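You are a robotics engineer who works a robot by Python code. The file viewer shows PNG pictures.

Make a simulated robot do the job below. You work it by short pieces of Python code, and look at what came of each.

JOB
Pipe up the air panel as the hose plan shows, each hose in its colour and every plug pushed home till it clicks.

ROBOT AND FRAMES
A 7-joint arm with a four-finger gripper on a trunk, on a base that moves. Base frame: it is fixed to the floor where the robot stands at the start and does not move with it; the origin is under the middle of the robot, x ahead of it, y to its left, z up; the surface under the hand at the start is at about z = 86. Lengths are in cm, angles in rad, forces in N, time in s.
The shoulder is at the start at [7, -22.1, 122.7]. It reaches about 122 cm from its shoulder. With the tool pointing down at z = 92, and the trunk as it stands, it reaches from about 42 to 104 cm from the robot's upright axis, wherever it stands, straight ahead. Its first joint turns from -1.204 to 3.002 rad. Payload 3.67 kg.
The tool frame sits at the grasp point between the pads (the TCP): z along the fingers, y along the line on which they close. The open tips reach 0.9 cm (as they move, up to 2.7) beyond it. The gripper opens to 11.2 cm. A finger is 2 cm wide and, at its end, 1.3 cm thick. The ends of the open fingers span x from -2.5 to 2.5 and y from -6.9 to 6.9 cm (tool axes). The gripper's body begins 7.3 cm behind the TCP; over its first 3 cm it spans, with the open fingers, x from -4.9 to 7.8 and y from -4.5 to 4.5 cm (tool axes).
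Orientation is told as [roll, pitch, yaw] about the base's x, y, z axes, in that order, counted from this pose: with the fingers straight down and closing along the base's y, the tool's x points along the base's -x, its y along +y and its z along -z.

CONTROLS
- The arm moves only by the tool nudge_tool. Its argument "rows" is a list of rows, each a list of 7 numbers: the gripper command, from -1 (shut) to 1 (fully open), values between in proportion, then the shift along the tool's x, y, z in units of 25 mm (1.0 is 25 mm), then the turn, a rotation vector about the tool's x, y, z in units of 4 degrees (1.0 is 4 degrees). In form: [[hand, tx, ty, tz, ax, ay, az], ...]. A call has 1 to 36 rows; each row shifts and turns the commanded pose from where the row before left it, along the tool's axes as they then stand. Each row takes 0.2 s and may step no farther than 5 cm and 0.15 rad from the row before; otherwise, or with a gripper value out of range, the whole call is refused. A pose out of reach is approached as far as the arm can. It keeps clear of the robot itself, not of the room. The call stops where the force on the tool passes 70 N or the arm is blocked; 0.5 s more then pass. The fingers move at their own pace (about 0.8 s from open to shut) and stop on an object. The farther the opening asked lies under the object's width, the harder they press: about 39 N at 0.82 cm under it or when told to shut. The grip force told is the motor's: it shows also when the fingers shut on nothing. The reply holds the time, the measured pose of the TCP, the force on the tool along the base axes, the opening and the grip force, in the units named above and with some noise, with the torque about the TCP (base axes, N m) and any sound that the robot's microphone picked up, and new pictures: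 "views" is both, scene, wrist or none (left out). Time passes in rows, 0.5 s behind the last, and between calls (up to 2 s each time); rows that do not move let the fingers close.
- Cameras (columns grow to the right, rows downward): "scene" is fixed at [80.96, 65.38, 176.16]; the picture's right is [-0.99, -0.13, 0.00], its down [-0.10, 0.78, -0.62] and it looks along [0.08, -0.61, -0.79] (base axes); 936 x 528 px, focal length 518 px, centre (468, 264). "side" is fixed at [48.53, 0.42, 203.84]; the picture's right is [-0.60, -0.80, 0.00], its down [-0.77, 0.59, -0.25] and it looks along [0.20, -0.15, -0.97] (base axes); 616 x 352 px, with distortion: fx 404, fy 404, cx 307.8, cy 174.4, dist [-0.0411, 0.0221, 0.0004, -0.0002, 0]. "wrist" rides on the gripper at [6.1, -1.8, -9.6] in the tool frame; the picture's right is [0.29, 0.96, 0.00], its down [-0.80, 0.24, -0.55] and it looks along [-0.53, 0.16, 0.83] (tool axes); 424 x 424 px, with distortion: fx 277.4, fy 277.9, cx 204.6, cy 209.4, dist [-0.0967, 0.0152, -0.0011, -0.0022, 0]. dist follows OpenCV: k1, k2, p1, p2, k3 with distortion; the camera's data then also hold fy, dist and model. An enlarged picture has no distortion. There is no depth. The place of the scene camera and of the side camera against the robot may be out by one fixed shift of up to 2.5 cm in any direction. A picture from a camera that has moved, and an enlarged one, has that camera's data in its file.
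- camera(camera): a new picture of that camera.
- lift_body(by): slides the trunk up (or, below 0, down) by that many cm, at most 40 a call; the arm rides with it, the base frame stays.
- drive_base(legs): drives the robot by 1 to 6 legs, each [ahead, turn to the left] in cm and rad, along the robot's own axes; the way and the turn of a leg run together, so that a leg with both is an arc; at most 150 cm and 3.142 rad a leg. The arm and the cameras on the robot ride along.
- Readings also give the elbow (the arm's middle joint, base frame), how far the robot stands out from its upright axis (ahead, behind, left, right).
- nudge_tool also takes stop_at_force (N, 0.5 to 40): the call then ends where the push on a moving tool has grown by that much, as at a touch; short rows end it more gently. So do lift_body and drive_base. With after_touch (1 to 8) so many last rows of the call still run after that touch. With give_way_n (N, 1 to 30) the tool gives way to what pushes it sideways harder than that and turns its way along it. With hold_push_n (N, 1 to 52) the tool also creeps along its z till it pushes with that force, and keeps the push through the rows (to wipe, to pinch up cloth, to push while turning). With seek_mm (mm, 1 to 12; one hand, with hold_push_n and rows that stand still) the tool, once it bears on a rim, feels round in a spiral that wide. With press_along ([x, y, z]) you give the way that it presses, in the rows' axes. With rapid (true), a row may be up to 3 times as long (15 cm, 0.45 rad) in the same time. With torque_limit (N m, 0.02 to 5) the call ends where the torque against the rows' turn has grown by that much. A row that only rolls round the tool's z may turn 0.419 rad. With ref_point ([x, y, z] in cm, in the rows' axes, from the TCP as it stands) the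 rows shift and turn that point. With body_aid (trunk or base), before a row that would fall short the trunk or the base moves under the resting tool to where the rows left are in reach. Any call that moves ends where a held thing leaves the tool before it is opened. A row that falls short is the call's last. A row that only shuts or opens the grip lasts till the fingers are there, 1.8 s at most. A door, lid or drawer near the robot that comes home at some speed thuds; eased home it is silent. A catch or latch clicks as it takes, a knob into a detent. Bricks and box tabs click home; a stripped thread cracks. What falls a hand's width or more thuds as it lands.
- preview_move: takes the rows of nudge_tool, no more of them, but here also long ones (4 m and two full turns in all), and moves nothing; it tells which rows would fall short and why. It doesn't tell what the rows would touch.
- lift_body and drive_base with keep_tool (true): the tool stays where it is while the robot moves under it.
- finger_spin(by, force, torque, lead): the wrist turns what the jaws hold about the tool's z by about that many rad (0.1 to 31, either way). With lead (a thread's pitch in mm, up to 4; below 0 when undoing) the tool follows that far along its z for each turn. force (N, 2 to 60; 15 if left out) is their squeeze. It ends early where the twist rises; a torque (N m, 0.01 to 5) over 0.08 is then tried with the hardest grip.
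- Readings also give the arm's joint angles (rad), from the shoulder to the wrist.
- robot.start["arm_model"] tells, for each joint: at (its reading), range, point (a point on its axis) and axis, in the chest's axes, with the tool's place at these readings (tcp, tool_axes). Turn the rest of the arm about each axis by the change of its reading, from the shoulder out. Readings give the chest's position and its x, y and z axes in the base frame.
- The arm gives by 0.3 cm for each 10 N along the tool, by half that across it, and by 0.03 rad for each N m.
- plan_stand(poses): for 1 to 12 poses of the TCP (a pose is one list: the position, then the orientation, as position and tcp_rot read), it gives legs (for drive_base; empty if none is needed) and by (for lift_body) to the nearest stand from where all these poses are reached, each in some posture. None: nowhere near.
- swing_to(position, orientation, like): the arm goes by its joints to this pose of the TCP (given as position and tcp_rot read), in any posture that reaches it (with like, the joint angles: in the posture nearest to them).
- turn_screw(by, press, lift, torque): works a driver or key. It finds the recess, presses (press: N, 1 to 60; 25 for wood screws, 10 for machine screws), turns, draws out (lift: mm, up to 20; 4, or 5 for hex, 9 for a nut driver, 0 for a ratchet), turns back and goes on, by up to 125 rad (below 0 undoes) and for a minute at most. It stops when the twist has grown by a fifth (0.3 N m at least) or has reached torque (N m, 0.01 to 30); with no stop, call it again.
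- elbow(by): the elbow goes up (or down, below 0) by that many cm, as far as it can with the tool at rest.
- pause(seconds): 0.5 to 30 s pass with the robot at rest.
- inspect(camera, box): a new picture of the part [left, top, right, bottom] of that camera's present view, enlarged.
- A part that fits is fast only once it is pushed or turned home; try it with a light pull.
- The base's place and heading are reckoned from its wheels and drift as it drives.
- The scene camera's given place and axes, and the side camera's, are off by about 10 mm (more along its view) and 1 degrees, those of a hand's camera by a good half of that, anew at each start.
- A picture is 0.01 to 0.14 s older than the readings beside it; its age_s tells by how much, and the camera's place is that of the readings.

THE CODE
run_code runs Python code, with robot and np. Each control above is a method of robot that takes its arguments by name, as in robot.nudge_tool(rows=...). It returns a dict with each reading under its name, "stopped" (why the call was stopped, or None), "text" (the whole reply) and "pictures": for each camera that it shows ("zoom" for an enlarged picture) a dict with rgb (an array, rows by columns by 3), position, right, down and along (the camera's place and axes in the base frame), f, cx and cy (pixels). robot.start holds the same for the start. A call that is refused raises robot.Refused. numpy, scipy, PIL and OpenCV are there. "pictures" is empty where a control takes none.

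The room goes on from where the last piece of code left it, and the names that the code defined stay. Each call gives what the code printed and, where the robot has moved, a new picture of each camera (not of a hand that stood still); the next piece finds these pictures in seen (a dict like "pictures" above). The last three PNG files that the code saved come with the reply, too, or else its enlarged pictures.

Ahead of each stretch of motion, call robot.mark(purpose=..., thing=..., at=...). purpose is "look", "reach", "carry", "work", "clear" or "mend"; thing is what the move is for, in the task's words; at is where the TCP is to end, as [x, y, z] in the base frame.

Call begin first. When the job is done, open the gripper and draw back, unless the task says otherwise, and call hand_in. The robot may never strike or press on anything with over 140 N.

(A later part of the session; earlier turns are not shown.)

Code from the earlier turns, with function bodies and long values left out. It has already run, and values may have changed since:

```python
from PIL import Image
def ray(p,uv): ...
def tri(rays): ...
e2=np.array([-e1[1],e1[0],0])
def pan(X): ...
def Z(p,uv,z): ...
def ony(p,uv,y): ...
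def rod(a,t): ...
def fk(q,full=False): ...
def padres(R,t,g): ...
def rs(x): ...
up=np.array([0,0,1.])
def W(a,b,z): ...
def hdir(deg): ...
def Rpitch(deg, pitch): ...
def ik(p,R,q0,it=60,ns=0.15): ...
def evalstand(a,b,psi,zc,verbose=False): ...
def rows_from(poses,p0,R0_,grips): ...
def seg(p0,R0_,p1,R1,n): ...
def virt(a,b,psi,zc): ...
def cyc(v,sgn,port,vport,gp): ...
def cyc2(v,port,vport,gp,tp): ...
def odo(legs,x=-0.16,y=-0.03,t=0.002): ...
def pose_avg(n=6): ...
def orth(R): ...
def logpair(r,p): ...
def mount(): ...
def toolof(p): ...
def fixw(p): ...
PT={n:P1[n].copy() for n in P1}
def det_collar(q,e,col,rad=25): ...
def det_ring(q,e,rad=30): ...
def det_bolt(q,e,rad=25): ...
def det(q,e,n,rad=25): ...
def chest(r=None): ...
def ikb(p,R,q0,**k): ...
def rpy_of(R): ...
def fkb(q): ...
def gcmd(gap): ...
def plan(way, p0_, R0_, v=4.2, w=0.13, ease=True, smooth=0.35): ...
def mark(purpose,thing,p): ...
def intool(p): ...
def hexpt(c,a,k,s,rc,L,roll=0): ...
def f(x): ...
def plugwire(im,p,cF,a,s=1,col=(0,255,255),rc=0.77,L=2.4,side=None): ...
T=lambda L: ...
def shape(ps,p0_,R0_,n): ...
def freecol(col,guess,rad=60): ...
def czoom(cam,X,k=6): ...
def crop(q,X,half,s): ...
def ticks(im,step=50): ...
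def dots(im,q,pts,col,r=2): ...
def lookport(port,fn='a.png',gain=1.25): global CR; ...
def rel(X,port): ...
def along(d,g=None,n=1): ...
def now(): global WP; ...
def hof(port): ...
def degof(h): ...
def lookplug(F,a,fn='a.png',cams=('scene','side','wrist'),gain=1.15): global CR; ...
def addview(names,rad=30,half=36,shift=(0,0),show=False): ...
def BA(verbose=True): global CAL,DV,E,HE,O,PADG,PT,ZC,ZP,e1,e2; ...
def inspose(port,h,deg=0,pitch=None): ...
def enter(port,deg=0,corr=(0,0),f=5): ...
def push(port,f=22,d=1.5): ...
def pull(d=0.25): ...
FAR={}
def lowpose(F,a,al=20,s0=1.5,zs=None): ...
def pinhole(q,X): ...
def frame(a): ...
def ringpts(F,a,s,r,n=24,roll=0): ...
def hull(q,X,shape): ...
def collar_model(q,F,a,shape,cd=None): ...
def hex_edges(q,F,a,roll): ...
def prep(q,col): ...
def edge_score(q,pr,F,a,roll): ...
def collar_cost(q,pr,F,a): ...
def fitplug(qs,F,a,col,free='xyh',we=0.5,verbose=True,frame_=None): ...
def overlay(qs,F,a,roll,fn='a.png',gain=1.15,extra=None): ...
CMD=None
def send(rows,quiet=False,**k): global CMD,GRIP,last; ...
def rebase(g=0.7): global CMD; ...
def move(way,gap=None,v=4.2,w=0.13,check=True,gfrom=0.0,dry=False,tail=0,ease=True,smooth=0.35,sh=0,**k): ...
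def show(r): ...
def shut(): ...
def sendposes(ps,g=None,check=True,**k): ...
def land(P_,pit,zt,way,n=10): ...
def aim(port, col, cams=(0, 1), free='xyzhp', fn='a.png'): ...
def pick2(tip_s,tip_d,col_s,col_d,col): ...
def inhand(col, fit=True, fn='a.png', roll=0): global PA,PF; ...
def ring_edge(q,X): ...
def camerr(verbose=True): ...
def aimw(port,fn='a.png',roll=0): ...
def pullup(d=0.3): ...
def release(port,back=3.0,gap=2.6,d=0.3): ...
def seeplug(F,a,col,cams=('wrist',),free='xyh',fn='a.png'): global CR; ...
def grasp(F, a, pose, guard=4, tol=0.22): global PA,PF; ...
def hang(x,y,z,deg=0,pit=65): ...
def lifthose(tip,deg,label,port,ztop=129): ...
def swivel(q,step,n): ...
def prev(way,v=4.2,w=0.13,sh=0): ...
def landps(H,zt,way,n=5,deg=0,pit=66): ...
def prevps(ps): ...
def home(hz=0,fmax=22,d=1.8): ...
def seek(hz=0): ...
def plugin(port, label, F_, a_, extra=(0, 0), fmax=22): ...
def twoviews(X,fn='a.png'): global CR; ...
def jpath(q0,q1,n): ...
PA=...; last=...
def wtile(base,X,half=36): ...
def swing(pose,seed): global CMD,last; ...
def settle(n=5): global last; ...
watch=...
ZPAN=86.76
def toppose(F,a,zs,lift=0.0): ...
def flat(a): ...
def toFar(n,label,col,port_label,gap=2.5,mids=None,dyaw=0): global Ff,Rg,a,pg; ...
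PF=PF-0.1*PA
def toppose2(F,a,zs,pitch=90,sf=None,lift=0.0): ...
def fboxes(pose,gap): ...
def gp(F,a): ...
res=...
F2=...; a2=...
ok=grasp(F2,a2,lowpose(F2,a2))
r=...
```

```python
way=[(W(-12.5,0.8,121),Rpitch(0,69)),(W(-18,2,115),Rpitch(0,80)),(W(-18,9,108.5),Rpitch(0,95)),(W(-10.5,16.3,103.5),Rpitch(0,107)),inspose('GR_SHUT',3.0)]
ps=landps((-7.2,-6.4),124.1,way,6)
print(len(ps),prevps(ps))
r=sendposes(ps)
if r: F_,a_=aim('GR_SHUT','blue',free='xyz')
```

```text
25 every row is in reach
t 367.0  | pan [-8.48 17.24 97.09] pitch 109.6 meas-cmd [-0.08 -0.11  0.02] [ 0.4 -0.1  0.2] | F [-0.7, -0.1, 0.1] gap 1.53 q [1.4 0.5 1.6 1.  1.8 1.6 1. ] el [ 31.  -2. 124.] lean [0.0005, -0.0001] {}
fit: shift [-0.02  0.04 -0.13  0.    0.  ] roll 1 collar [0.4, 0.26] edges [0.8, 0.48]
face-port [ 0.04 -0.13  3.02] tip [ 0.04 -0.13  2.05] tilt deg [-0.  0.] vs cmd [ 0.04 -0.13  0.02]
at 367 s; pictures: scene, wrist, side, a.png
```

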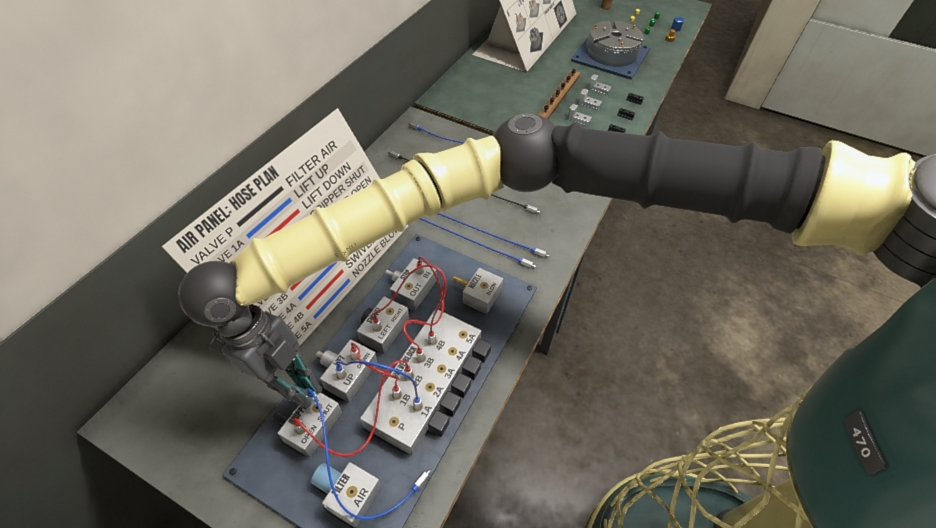

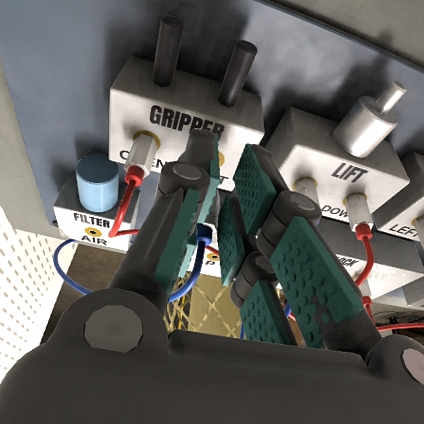

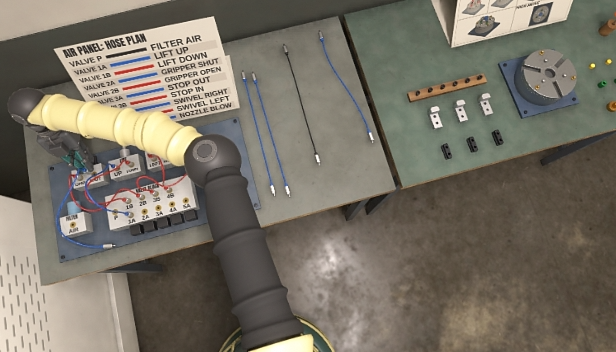

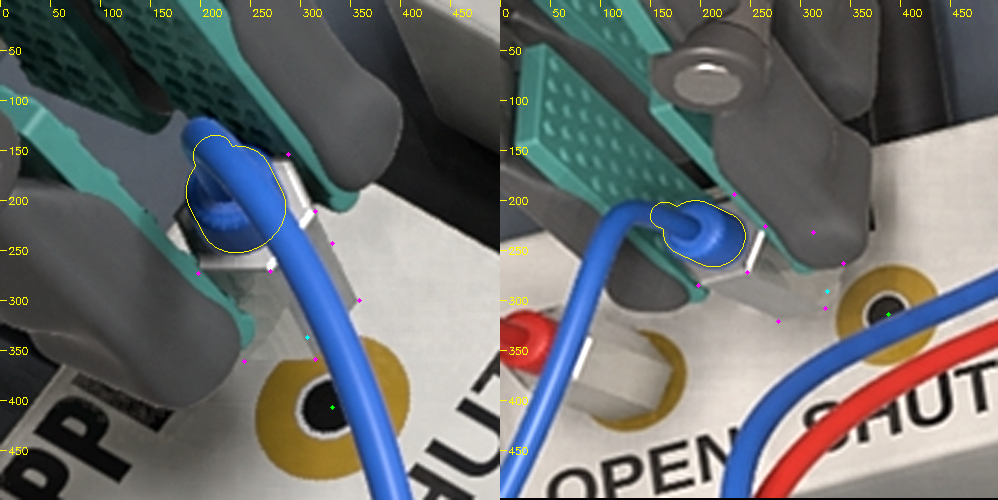

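```python
print(plugin('GR_SHUT','GRIPPER SHUT',F_,a_)); twoviews(W(-9,-5.5,87.4))
```

```text
t 369.4 stopped in row 8: the force on the tool chang | pan [-8.5  17.49 94.79] pitch 109.7 meas-cmd [0. 0. 0.] [ 0.1 -0.   0.1] | F [-0.4, 1.7, 0.1] gap 1.53 q [1.4 0.4 1.6 1.  1.7 1.6 1. ] el [ 31.  -2. 123.] lean [0.0002, -0.0003] {}
h at first touch 0.72
t 372.1  | pan [-8.44 17.4  93.95] pitch 110.2 meas-cmd [ 0.05 -0.1   0.96] [-0.4  0.1  0. ] | F [-1.2, 1.2, 19.5] gap 1.53 q [1.4 0.4 1.6 1.  1.8 1.6 1. ] el [ 30.  -2. 123.] lean [-0.0012, -0.0001] {'heard': 'snap'}
h -0.12
t 373.2  | pan [-8.59 17.4  93.97] pitch 109.5 meas-cmd [-0.09 -0.1  -0.26] [ 0.4 -0.  -0. ] | F [-0.9, 2.8, -6.6] gap 1.53 q [1.4 0.4 1.6 1.  1.7 1.6 1. ] el [ 31.  -2. 123.] lean [0.0007, -0.0003] {'mean force': [-0.89, 2.17, -5.17]}
pull [-0.89, 2.17, -5.17] h -0.10
True
at 373 s; pictures: scene, wrist, side, a.png
```

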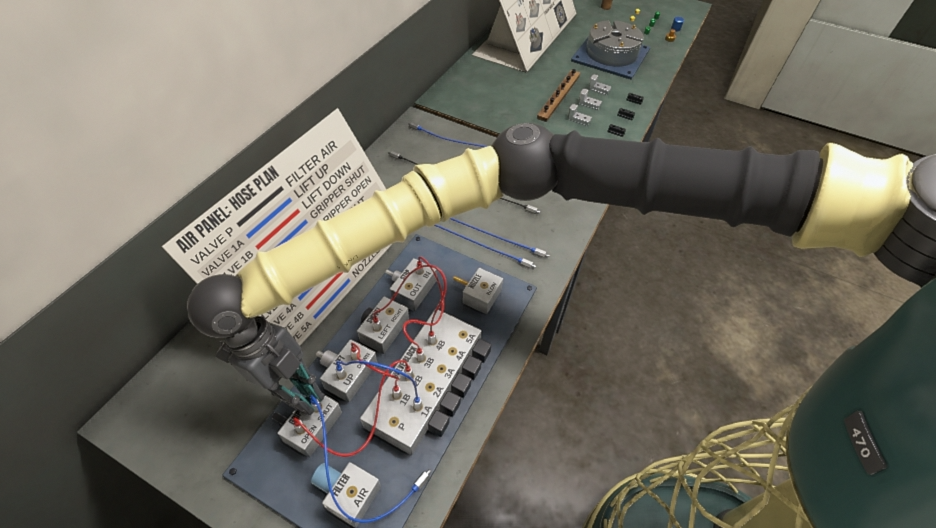

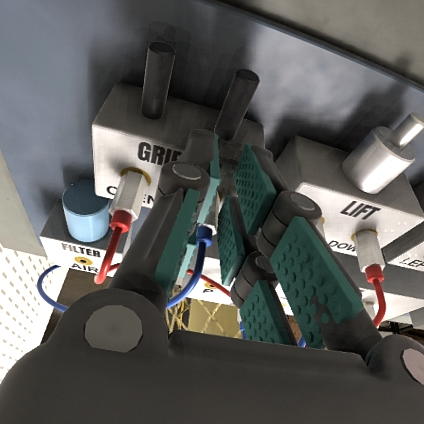

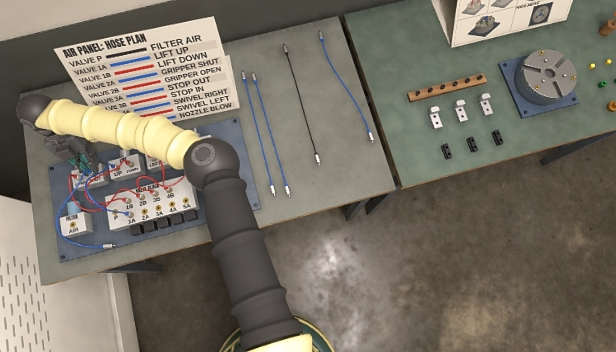

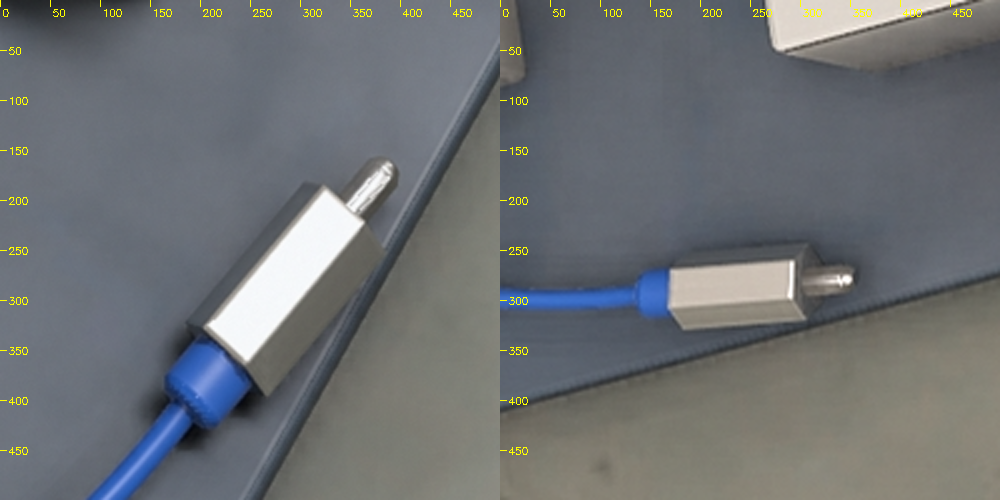

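```python
Ff,a=pick2((389,160),(854-500,279),(190,402),(640-500,295),'blue')
pg,Rg=toppose(Ff,flat(a),ZPAN);print(pan(pg),degof(-a))
p,R=CMD;dg=degof(-a)
way=[(p-R[:,2]*4.5+1.5*up,R),(W(-11,8,108),Rpitch(0.4*dg,98)),(pg+11*up,Rpitch(0.92*dg,90)),(pg+3.5*up,Rg)]
print(prev(way))
print(ikb(pg,Rg,np.array(last['joint angles']) if 'joint angles' in last else None,ns=0) if 'joint angles' in last else last.keys())
```

```text
len 4.07 [0.03 0.03 0.01 0.01]
fit: shift [ 0.33 -0.03 -0.2   0.06  0.15] roll 3 collar [0.09, 0.14] edges [1.01, 1.01]
[-8.031 -6.395 87.361] pin heading -100.7 dip 1.6
[-11.175  -5.799  89.58 ] 79.26850953434378
16 every row is in reach
(array([1.348, 0.543, 1.447, 1.757, 1.334, 1.375, 0.342]), np.float64(8.258527564948187e-14), array([ 35.729,  -2.075, 121.927]))
at 373 s; pictures: scene, wrist, side, a.png
```

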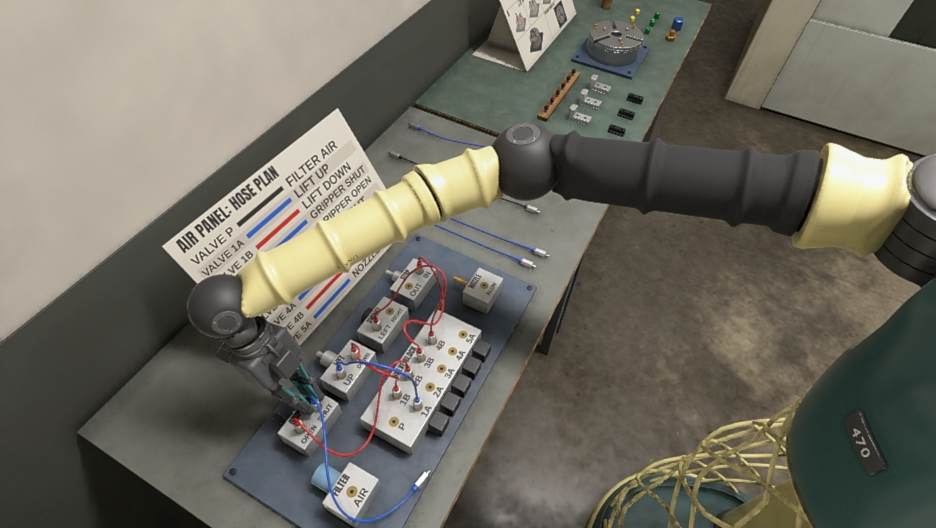

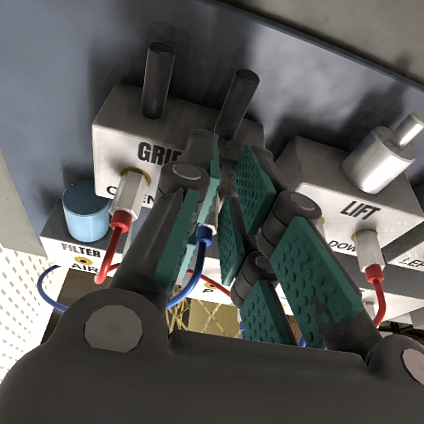

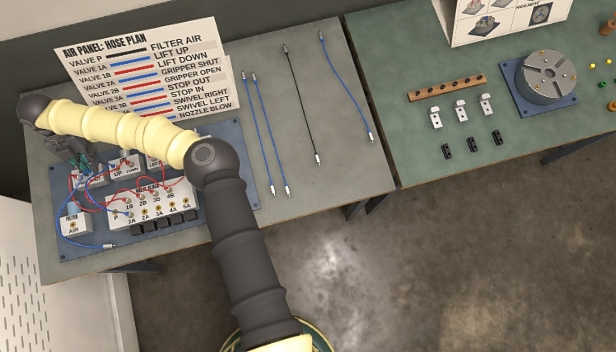

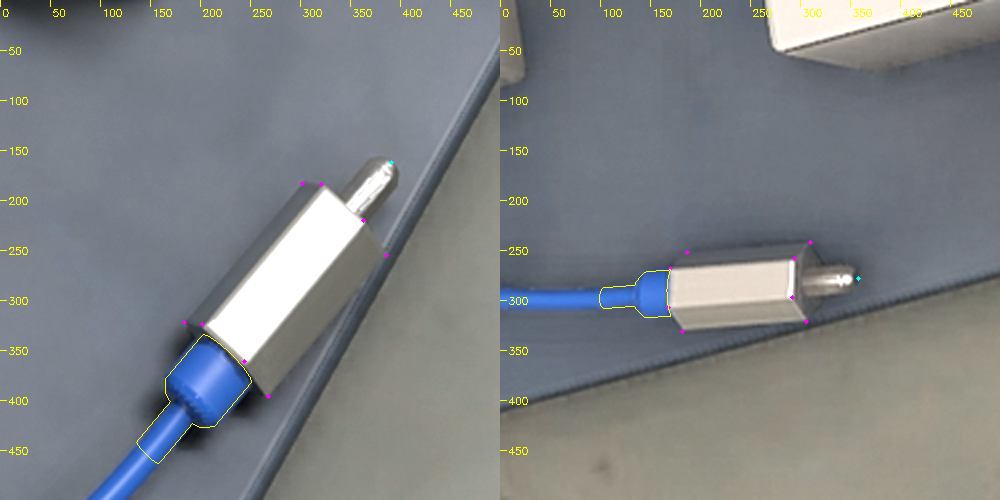

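```python
release('GRIPPER SHUT');p,R=CMD
mark('reach','free plug of the blue hose',pg)
way=[(p-R[:,2]*4.5+1.5*up,R),(W(-11.5,9,107),Rpitch(0.4*dg,98)),(pg+11*up+1.0*e2,Rpitch(0.92*dg,90)),(pg+3.5*up,Rg)]
r=move(way,gap=2.6,tail=1)
if r: F2,a2=seeplug(Ff,flat(a),'blue')
```

```text
t 374.1  | pan [-8.51 17.48 93.97] pitch 109.5 meas-cmd [-0.01 -0.01  0.04] [ 0.3 -0.   0. ] | F [0.0, 0.0, 0.1] gap 2.55 q [1.4 0.4 1.6 1.  1.7 1.6 1. ] el [ 30.  -2. 123.] lean [0.0003, -0.0004] {'mean force': [-0.29, -0.2, 0.02]}
t 377.9  | pan [-11.22  -5.8   93.08] pitch 90.2 meas-cmd [-0.05 -0.    0.  ] [-0.3 -0.2  0. ] | F [0.1, 0.4, 0.0] gap 2.55 q [1.4 0.6 1.5 1.8 1.4 1.4 0.3] el [ 36.  -2. 124.] lean [0.0003, -0.0003] {}
fit: shift [-0.18 -0.06  0.    0.06  0.  ] roll 2 collar [0.12] edges [0.78]
[-8.2  -6.32 87.36] pin heading -101.1 dip -0.0
at 378 s; pictures: scene, wrist, side, a.png
```

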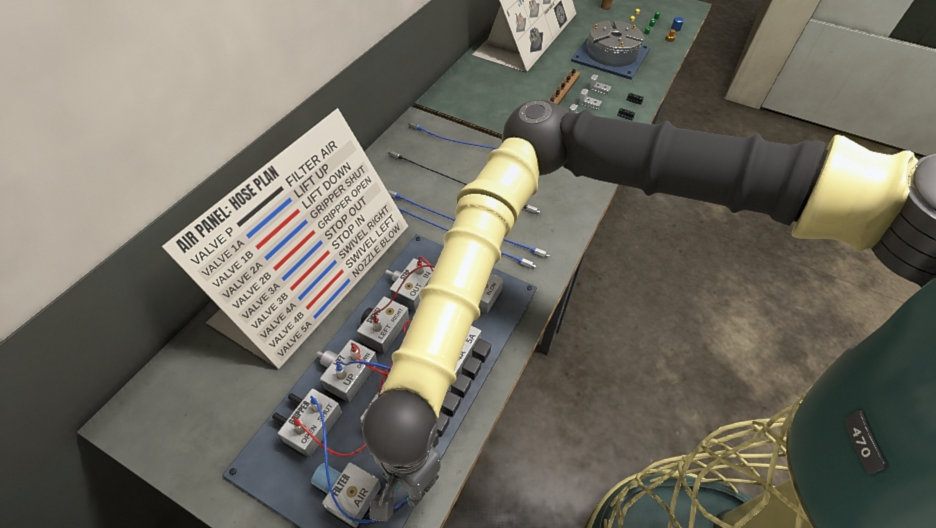

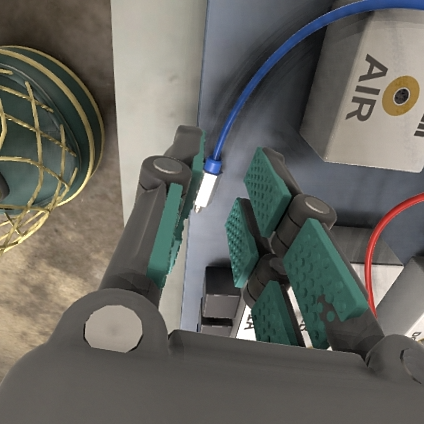

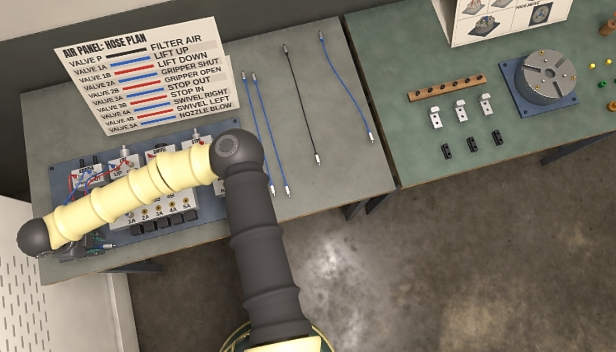

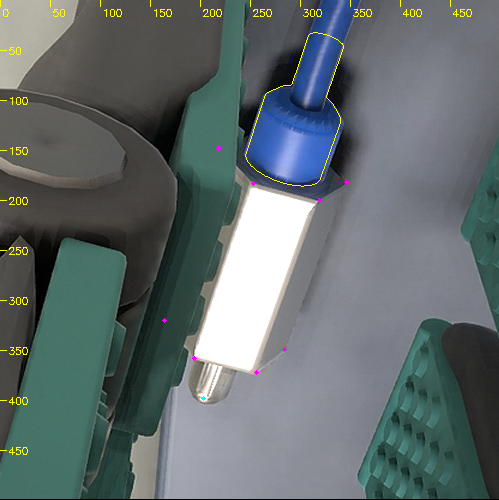

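```python
ok=grasp(F2,a2,toppose(F2,flat(a2),ZPAN));print(ok,PF,PA)
if ok:
    q=inhand('blue')
    p,R=CMD
    way=[(p+4*up,R),(W(-9,-6,100),Rpitch(60,60)),(W(-2,-7,102),Rpitch(30,28)),inspose('2A',6.5,15,8),inspose('2A',2.4,15)]
    print(prev(way,3.6,0.12))
```

```text
t 379.8  | pan [-11.24  -5.83  89.61] pitch 90.2 meas-cmd [ 0.04 -0.04  0.03] [-0.3 -0.1 -0.2] | F [-1.0, -0.4, 0.1] gap 2.55 q [1.4 0.5 1.4 1.7 1.3 1.4 0.3] el [ 36.  -3. 122.] lean [0.0003, -0.0004] {}
t 380.9  | pan [-11.32  -5.81  89.61] pitch 89.9 meas-cmd [-0.03 -0.01  0.03] [-0.1  0.1 -0.2] | F [-0.4, -0.2, 0.4] gap 1.49 q [1.4 0.5 1.4 1.7 1.3 1.4 0.3] el [ 35.  -2. 122.] lean [0.0002, -0.0003] {'mean force': [-0.16, 0.21, 0.43]}
True [-3.2    0.     2.219] [-1.  0. -0.]
20 every row is in reach
at 381 s; pictures: scene, wrist, side, a.png
```

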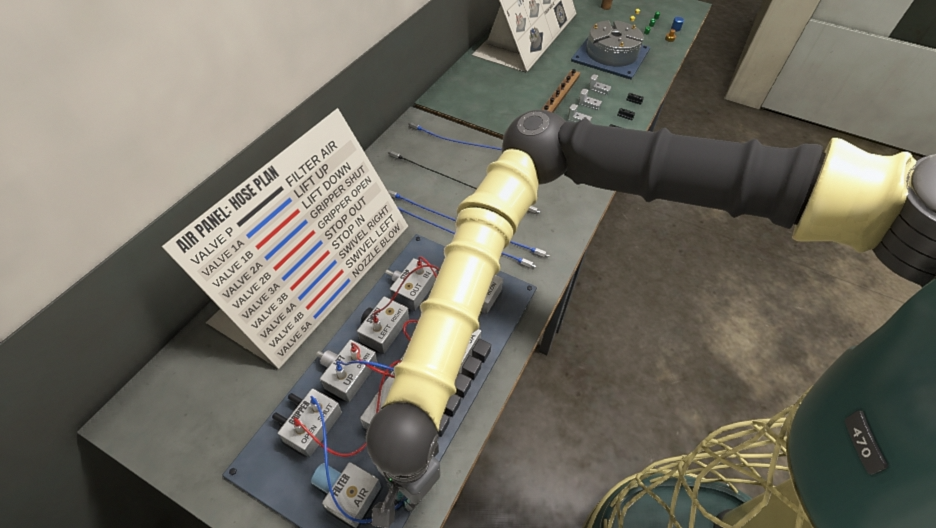

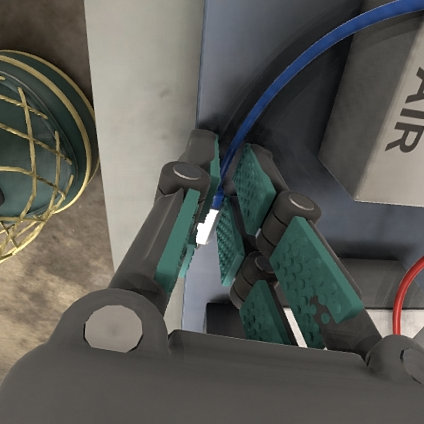

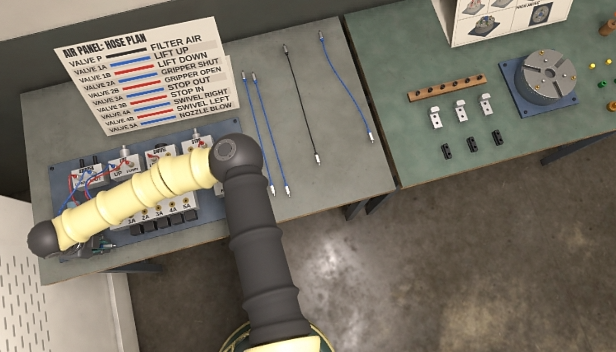

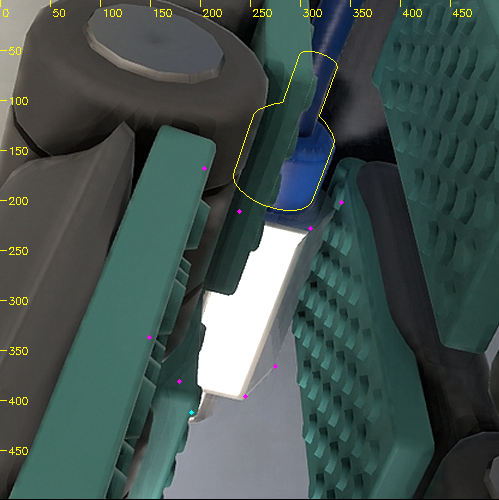

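```python
p,R=CMD
mark('carry','blue hose to valve 2A',inspose('2A',0,15)[0])
way=[(p+4.5*up,R),(W(-10.5,-5.5,101),Rpitch(62,62)),(W(-2,-7,103),Rpitch(30,28)),(W(4,-4.5,101.5),Rpitch(17,11)),inspose('2A',5,15,4),inspose('2A',2.4,15)]
r=move(way,v=3.6,w=0.12,tail=1)
if r: F_,a_=aimw('2A')
```

```text
t 385.3  | pan [ 4.62 -2.33 96.45] pitch 0.1 meas-cmd [ 0.03 -0.19 -0.12] [-0.1  0.   0. ] | F [0.6, 0.2, -0.9] gap 1.49 q [ 0.9  0.8  1.4  2.2 -0.7  1.7  1.8] el [ 54. -11. 110.] lean [0.0003, -0.0006] {}
[('STOP_OUT', 15), ('LIFT_UP', 10), ('2A', 23), ('1A', 15), ('GR_SHUT', 26), ('P', 48), ('GR_OPEN', 27)] rms 0.09 mean 0.05
face-port [ 0.14 -0.25  2.39] by cam [ 0.   -0.26  2.29] by cmd [0.  0.  2.4]
at 385 s; pictures: scene, wrist, side, a.png
```

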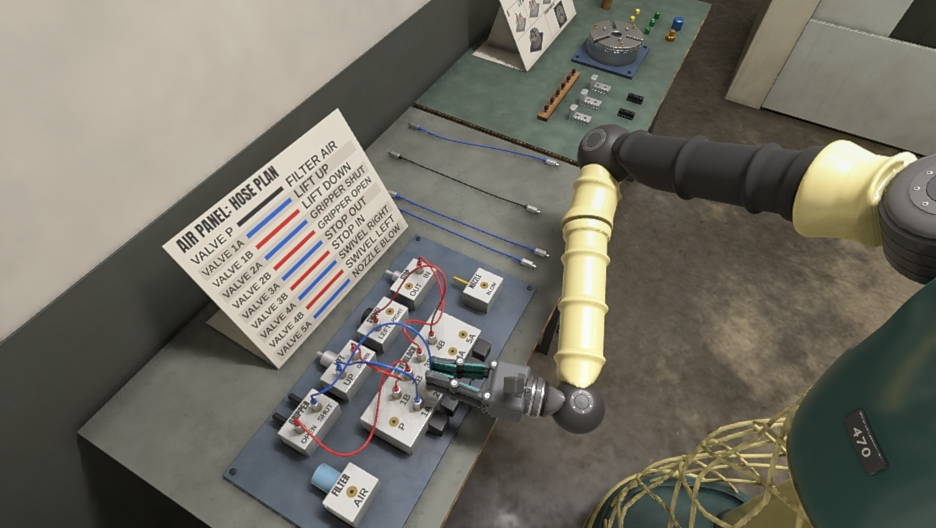

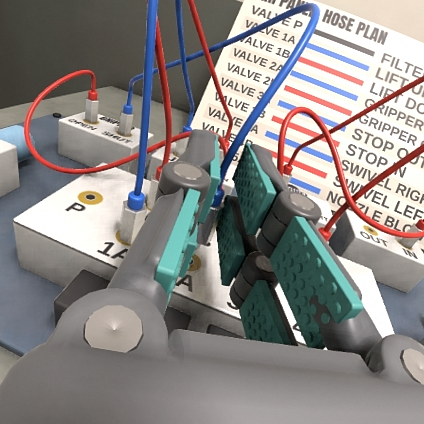

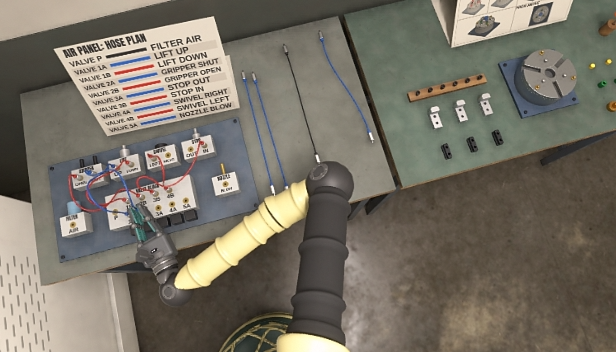

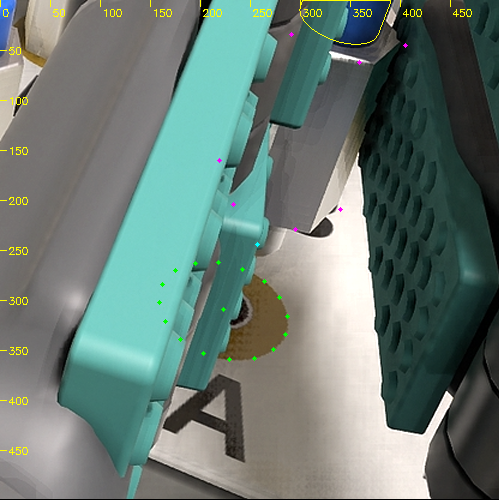

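```python
Fx,ax=aim('2A','blue',free='xyz')
```

```text
fit: shift [ 0.46 -0.34 -0.2   0.    0.  ] roll -23 collar [1.0, 0.41] edges [0.65, 0.2]
face-port [-0.34 -0.2   1.94] tip [-0.34 -0.2   0.97] tilt deg [-0.  0.] vs cmd [-0.34 -0.2  -0.46]
at 385 s; pictures: a.png
```

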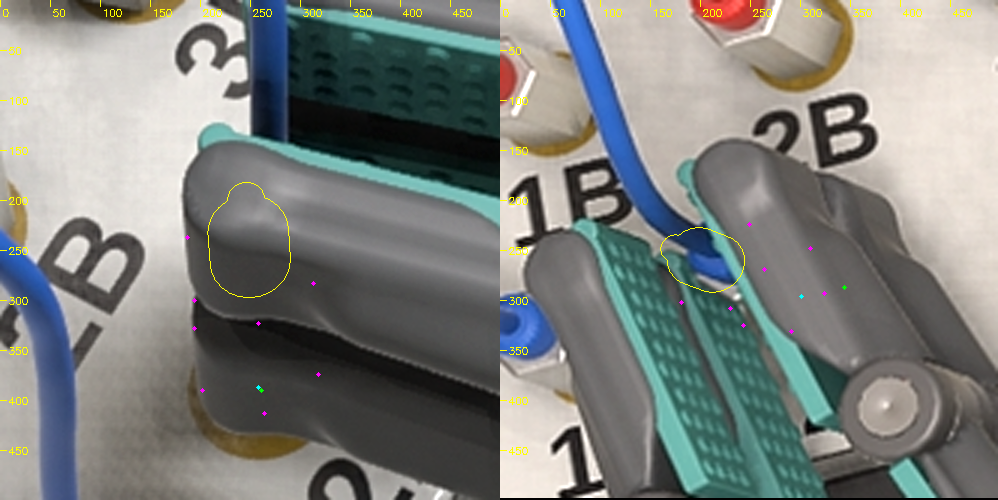

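```python
print(plugin('2A','valve 2A',F_,a_))
```

```text
t 387.5 stopped in row 8: the force on the tool chang | pan [ 4.52 -2.   94.87] pitch 0.2 meas-cmd [0. 0. 0.] [-0.1  0.   0.1] | F [-1.8, 1.2, -0.5] gap 1.49 q [ 0.9  0.8  1.4  2.1 -0.7  1.6  1.8] el [ 54. -11. 109.] lean [0.0002, -0.0003] {}
h at first touch 0.81
t 390.6 stopped in row 12: the force on the tool chan | pan [ 4.4  -2.01 93.92] pitch -0.5 meas-cmd [0. 0. 0.] [ 0.3  0.  -0. ] | F [-1.9, -1.3, -0.9] gap 1.49 q [ 0.9  0.8  1.4  2.1 -0.7  1.7  1.8] el [ 54. -11. 109.] lean [-0.0003, -0.0004] {'heard': 'snap'}
h -0.15
t 391.7  | pan [ 4.41 -1.99 93.98] pitch 0.3 meas-cmd [ 0.01  0.01 -0.19] [-0.4 -0.2 -0. ] | F [-1.3, 3.1, -7.8] gap 1.49 q [ 0.9  0.8  1.4  2.1 -0.7  1.6  1.8] el [ 54. -10. 109.] lean [0.0006, -0.0004] {'mean force': [-0.5, 1.92, -7.18]}
pull [-0.5, 1.92, -7.18] h -0.08
True
at 392 s; pictures: scene, wrist, side
```

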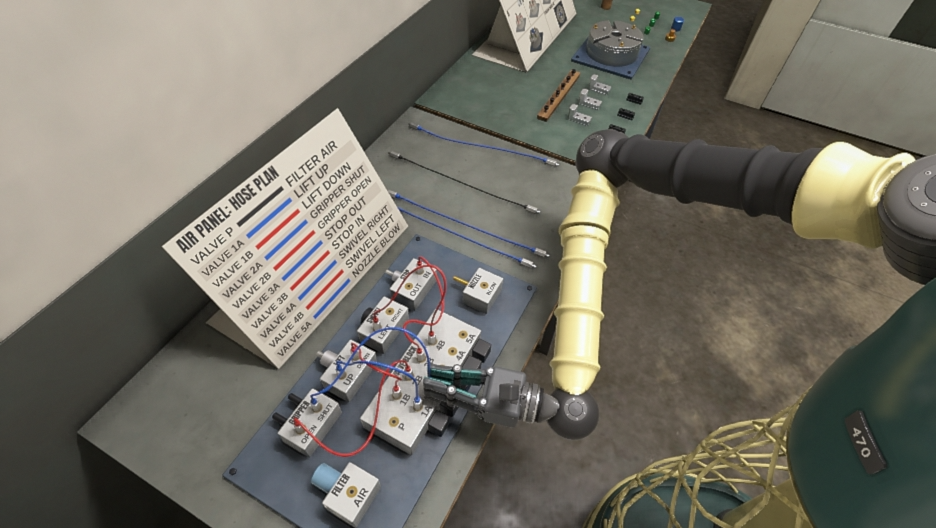

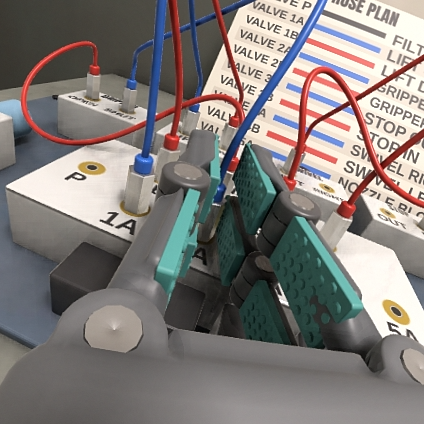

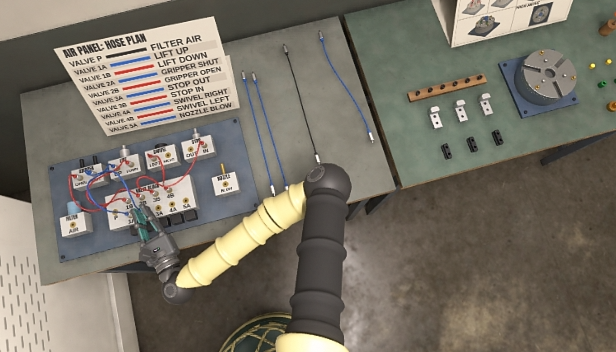

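```python
X=W(17,9,97)
CR=[crop(czoom('scene',X,3),X,200,2),crop(czoom('side',X,4),X,160,2.5)];ims=[c['rgb'].copy() for c in CR];[ticks(i) for i in ims]
Image.fromarray(np.hstack(ims)).save('a.png')
print(pan(CR[0]['position']),pan(CR[1]['position']))
```

```text
[-27.593 -21.708 175.639] [ 43.892 -29.037 204.519]
at 392 s; pictures: a.png
```

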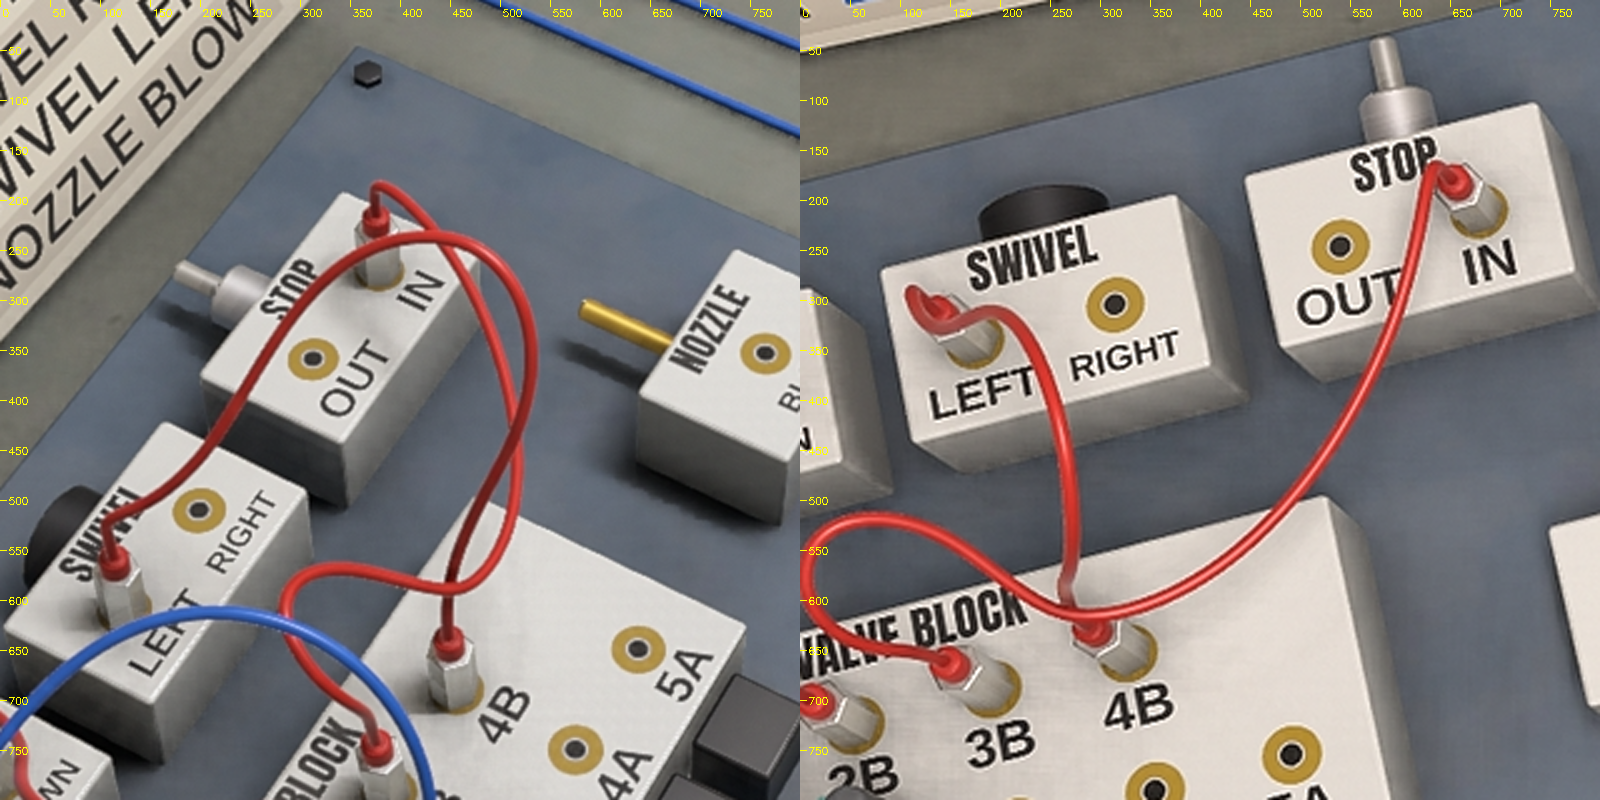

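```python
def dens(P,n=200):
    P=np.array(P,float);s=np.r_[0,np.cumsum(np.linalg.norm(np.diff(P,axis=0),axis=1))];t=np.linspace(0,s[-1],n);return np.c_[np.interp(t,s,P[:,0]),np.interp(t,s,P[:,1])]
def curve3(Ps,Pd,n=70):
    A=[ray(CR[0],u) for u in dens(Ps,n)];B=[ray(CR[1],u) for u in dens(Pd,n)]
    C=np.zeros((n,n));Xs=np.zeros((n,n,3))
    for i in range(n):
        for j in range(n):
            X_,e_=tri([A[i],B[j]]);C[i,j]=np.sum(e_);Xs[i,j]=X_
    D=np.full((n,n),1e9);D[0,0]=0
    for i in range(n):
        for j in range(n):
            if i or j: D[i,j]=C[i,j]+0.02+min(D[i-1,j] if i else 1e9,D[i,j-1] if j else 1e9,D[i-1,j-1] if i and j else 1e9)
    i=j=n-1;L=[]
    while i or j:
        L.append(Xs[i,j]);c=[(D[i-1,j-1] if i and j else 1e9,i-1,j-1),(D[i-1,j] if i else 1e9,i-1,j),(D[i,j-1] if j else 1e9,i,j-1)];_,i,j=min(c)
    return np.array([pan(x) for x in L[::-1]])
h4=curve3([(115,555),(108,525),(160,495),(215,435),(260,355),(320,275),(380,240),(430,235),(490,260),(525,310),(530,370),(515,430),(480,505),(452,575),(448,635)],
 [(135,305),(110,290),(120,315),(145,327),(185,312),(215,325),(245,380),(265,460),(272,540),(268,590),(290,625)])
h3=curve3([(376,215),(378,184),(410,205),(460,270),(500,360),(517,450),(510,530),(485,575),(450,588),(400,580),(340,567),(295,580),(287,620),(315,680),(365,712),(378,740)],
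 [(655,180),(635,163),(622,220),(595,330),(545,440),(470,535),(380,595),(300,612),(230,590),(150,545),(80,518),(25,530),(5,580),(30,625),(90,650),(145,660)])
print(h4[::7].round(1));print(h3[::7].round(1))
```

```text
[[  9.5  14.7  94.8]
 [ 10.1  13.3  97.6]
 [ 11.5  11.7 100.7]
 [ 12.6  10.3 104.3]
 [ 13.9   9.4 106.5]
 [ 15.    9.  106.5]
 [ 15.8   7.3 107.6]
 [ 16.    6.1 107.7]
 [ 16.    4.8 107.4]
 [ 15.7   3.9 106.8]
 [ 14.9   3.3 104.4]
 [ 13.7   3.7 101. ]
 [ 12.6   4.4  97.3]]
[[ 24.5  14.6  95. ]
 [ 23.5  11.9  96.3]
 [ 21.9   9.2  96.1]
 [ 20.    7.1  95.4]
 [ 17.4   5.2  95.3]
 [ 14.4   4.2  95.4]
 [ 11.9   4.7  97. ]
 [ 10.1   6.1  99.3]
 [  7.9   6.7 101. ]
 [  6.6   5.4  99.5]
 [  7.6   4.3  95.7]]
at 392 s; pictures: none, as the robot has not moved
```

```python
a=hdir(1.5);Ff=PT['B2f']+2.7*a
X=Ff-1.4*a
CR=[crop(czoom('side',X),X,83,3)]
Fb,ab,rl=fitplug(CR,Ff,a,'blue',free='xyh');overlay(CR,Fb,ab,rl);print(pan(Fb),degof(ab))
FAR['B2']=(Fb,ab)
print(pan(PT['B1f']) if 'B1f' in PT else None)
```

```text
fit: shift [ 0.02 -0.02  0.    0.    0.  ] roll 1 collar [0.12] edges [0.96]
[43.87  35.817 86.706] 1.4917494976254109
None
at 392 s; pictures: a.png
```

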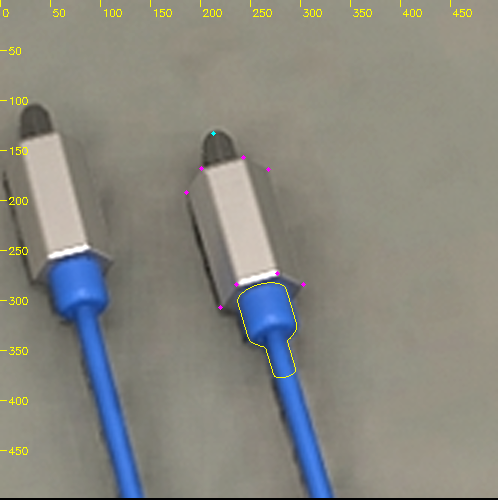

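```python
release('valve 2A',gap=2.4);p,R=CMD
Ff,a=FAR['B2'];Ff=Ff-0.1*a;pg,Rg=lowpose(Ff,a);mark('reach','blue hose for SWIVEL RIGHT and 4A',pg)
way=[(p-R[:,2]*3.2+1.2*up,R),(W(11,-6,98.5),Rpitch(14,6)),(W(26,-3,101.5),Rpitch(10,13)),(W(43.5,14,100),Rpitch(3,21)),(pg-1.0*a+3.3*up,Rg)]
if move(way,v=4.3,sh=3,tail=2):
    settle(3);F2,a2=seeplug(Ff,a,'blue')
```

```text
t 392.6  | pan [ 4.43 -1.91 93.84] pitch 0.2 meas-cmd [ 0.03  0.1  -0.02] [-0.4 -0.1  0.1] | F [0.2, 0.2, 1.2] gap 2.45 q [ 0.9  0.8  1.4  2.1 -0.7  1.6  1.8] el [ 54. -10. 109.] lean [0.0001, -0.0004] {'mean force': [-0.17, -0.22, 0.21]}
t 397.0  | pan [44.11 31.58 92.57] pitch 20.0 meas-cmd [ 0.13 -0.03 -0.07] [-0.   0.3 -0.3] | F [-1.3, 0.0, 0.8] gap 2.45 q [ 1.1  1.3  1.5  1.7 -0.2  0.8  2. ] el [ 74. -18. 125.] lean [0.0001, -0.0005] {'mean force': [0.45, -0.24, -0.31]}
lean -0.0011 [44.18 31.57 92.6 ]
lean -0.0009 [44.17 31.56 92.6 ]
fit: shift [ 0.13  0.08  0.   -0.05  0.  ] roll -1 collar [0.09] edges [0.63]
[43.93 35.85 86.71] pin heading 1.8 dip -0.0
at 398 s; pictures: scene, wrist, side, a.png
```

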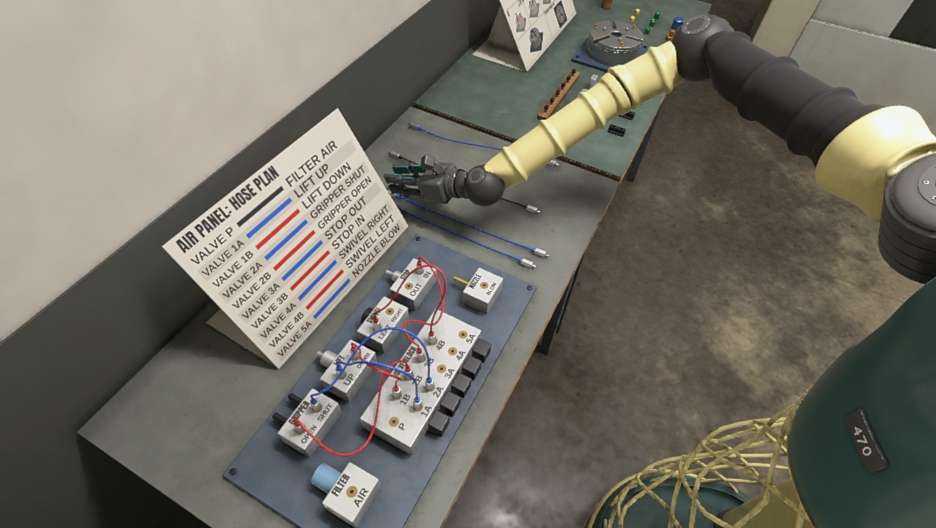

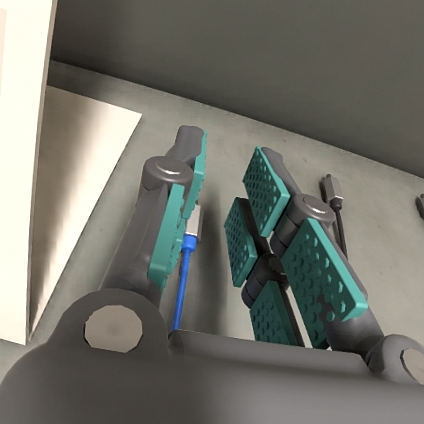

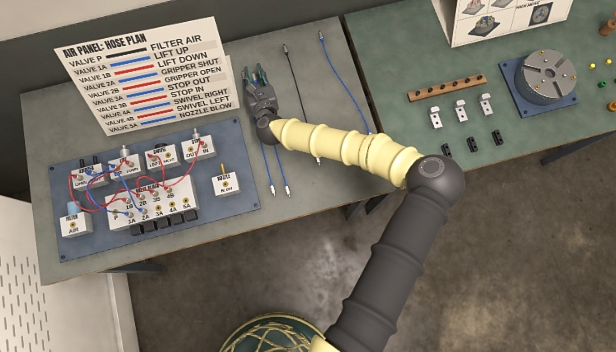

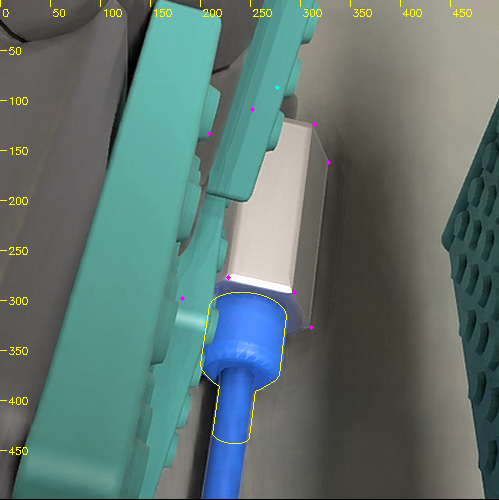

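```python
ok=grasp(F2,a2,lowpose(F2,a2));print(ok,PF,PA)
if ok: q=inhand('blue')
```

```text
t 399.9  | pan [43.94 32.59 89.31] pitch 20.0 meas-cmd [ 0.24 -0.13 -0.06] [-0.   0.2 -0.6] | F [-0.3, -0.3, 0.0] gap 2.45 q [ 1.   1.3  1.5  1.6 -0.3  0.8  2. ] el [ 72. -17. 123.] lean [0.0004, -0.0008] {}
t 401.1  | pan [43.95 32.57 89.35] pitch 19.8 meas-cmd [ 0.25 -0.15 -0.03] [ 0.2 -0.1 -0. ] | F [-0.3, -0.3, 0.2] gap 1.53 q [ 1.   1.3  1.5  1.6 -0.3  0.8  2. ] el [ 72. -17. 124.] lean [0.0004, -0.0008] {'mean force': [-0.05, 0.0, 0.0]}
True [-1.418  0.     3.822] [0.342 0.    0.94 ]
at 401 s; pictures: scene, wrist, side, a.png
```

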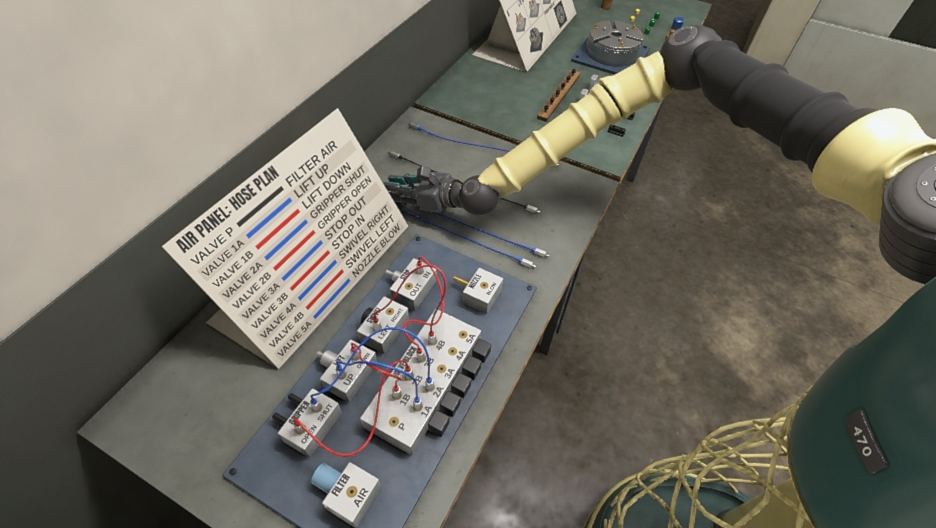

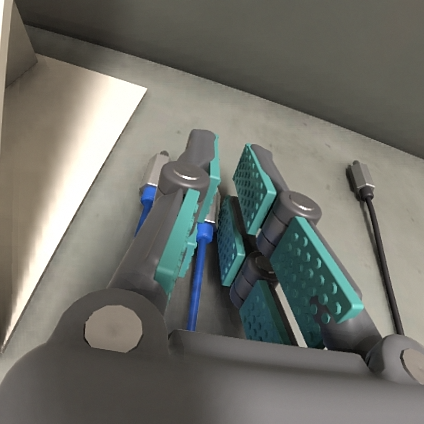

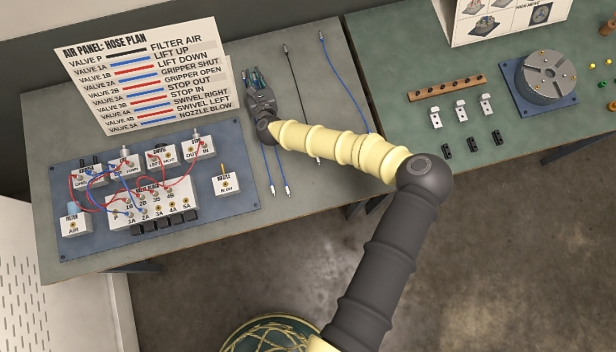

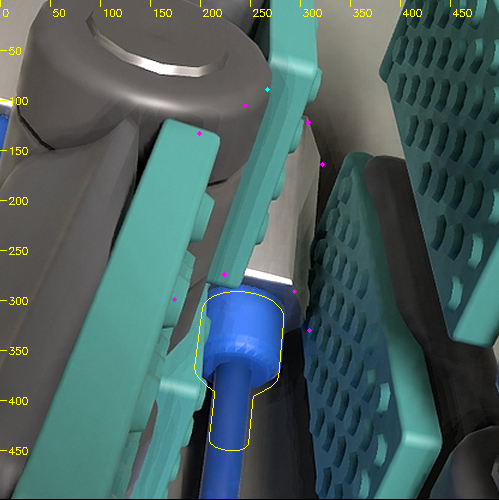

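```python
PF=PF+0.1*PA
r=lifthose((44.9,-6.0),0,'blue hose to SWIVEL RIGHT','SW_RIGHT',ztop=127)
if r: r=move([hang(29.3,-5.6,126.5,0,66)],v=3.4,sh=6)
if r: c=watch('blue',W(29.3,-5.2,93.0));print(c)
```

```text
t 406.1  | pan [ 44.95   1.08 127.  ] pitch 65.1 meas-cmd [ 0.05 -0.12  0.  ] [-0.1  0.2  0.1] | F [0.1, -0.9, 0.0] gap 1.53 q [1.7 1.7 1.8 2.3 1.4 1.6 1. ] el [ 84. -33. 133.] lean [0.0004, -0.0007] {}
t 408.6  | pan [ 29.41   1.54 126.36] pitch 65.9 meas-cmd [ 0.11 -0.06 -0.14] [0.1 0.2 0.1] | F [-0.1, 0.1, -0.8] gap 1.53 q [1.7 1.4 1.7 2.3 1.4 1.7 1.3] el [ 75. -19. 136.] lean [0.0005, -0.0006] {}
[30.  -4.1 92.2] 1.91 | [29.5 -7.4 94.4] 0.38 | [29.1 -3.6 94.5] 1.18 | [29.8 -3.4 92.2] 1.32 | 
[29.612 -4.623 93.334]
at 411 s; pictures: scene, wrist, side, 1477_zoom.png, 1478_zoom.png, 1479_zoom.png
```

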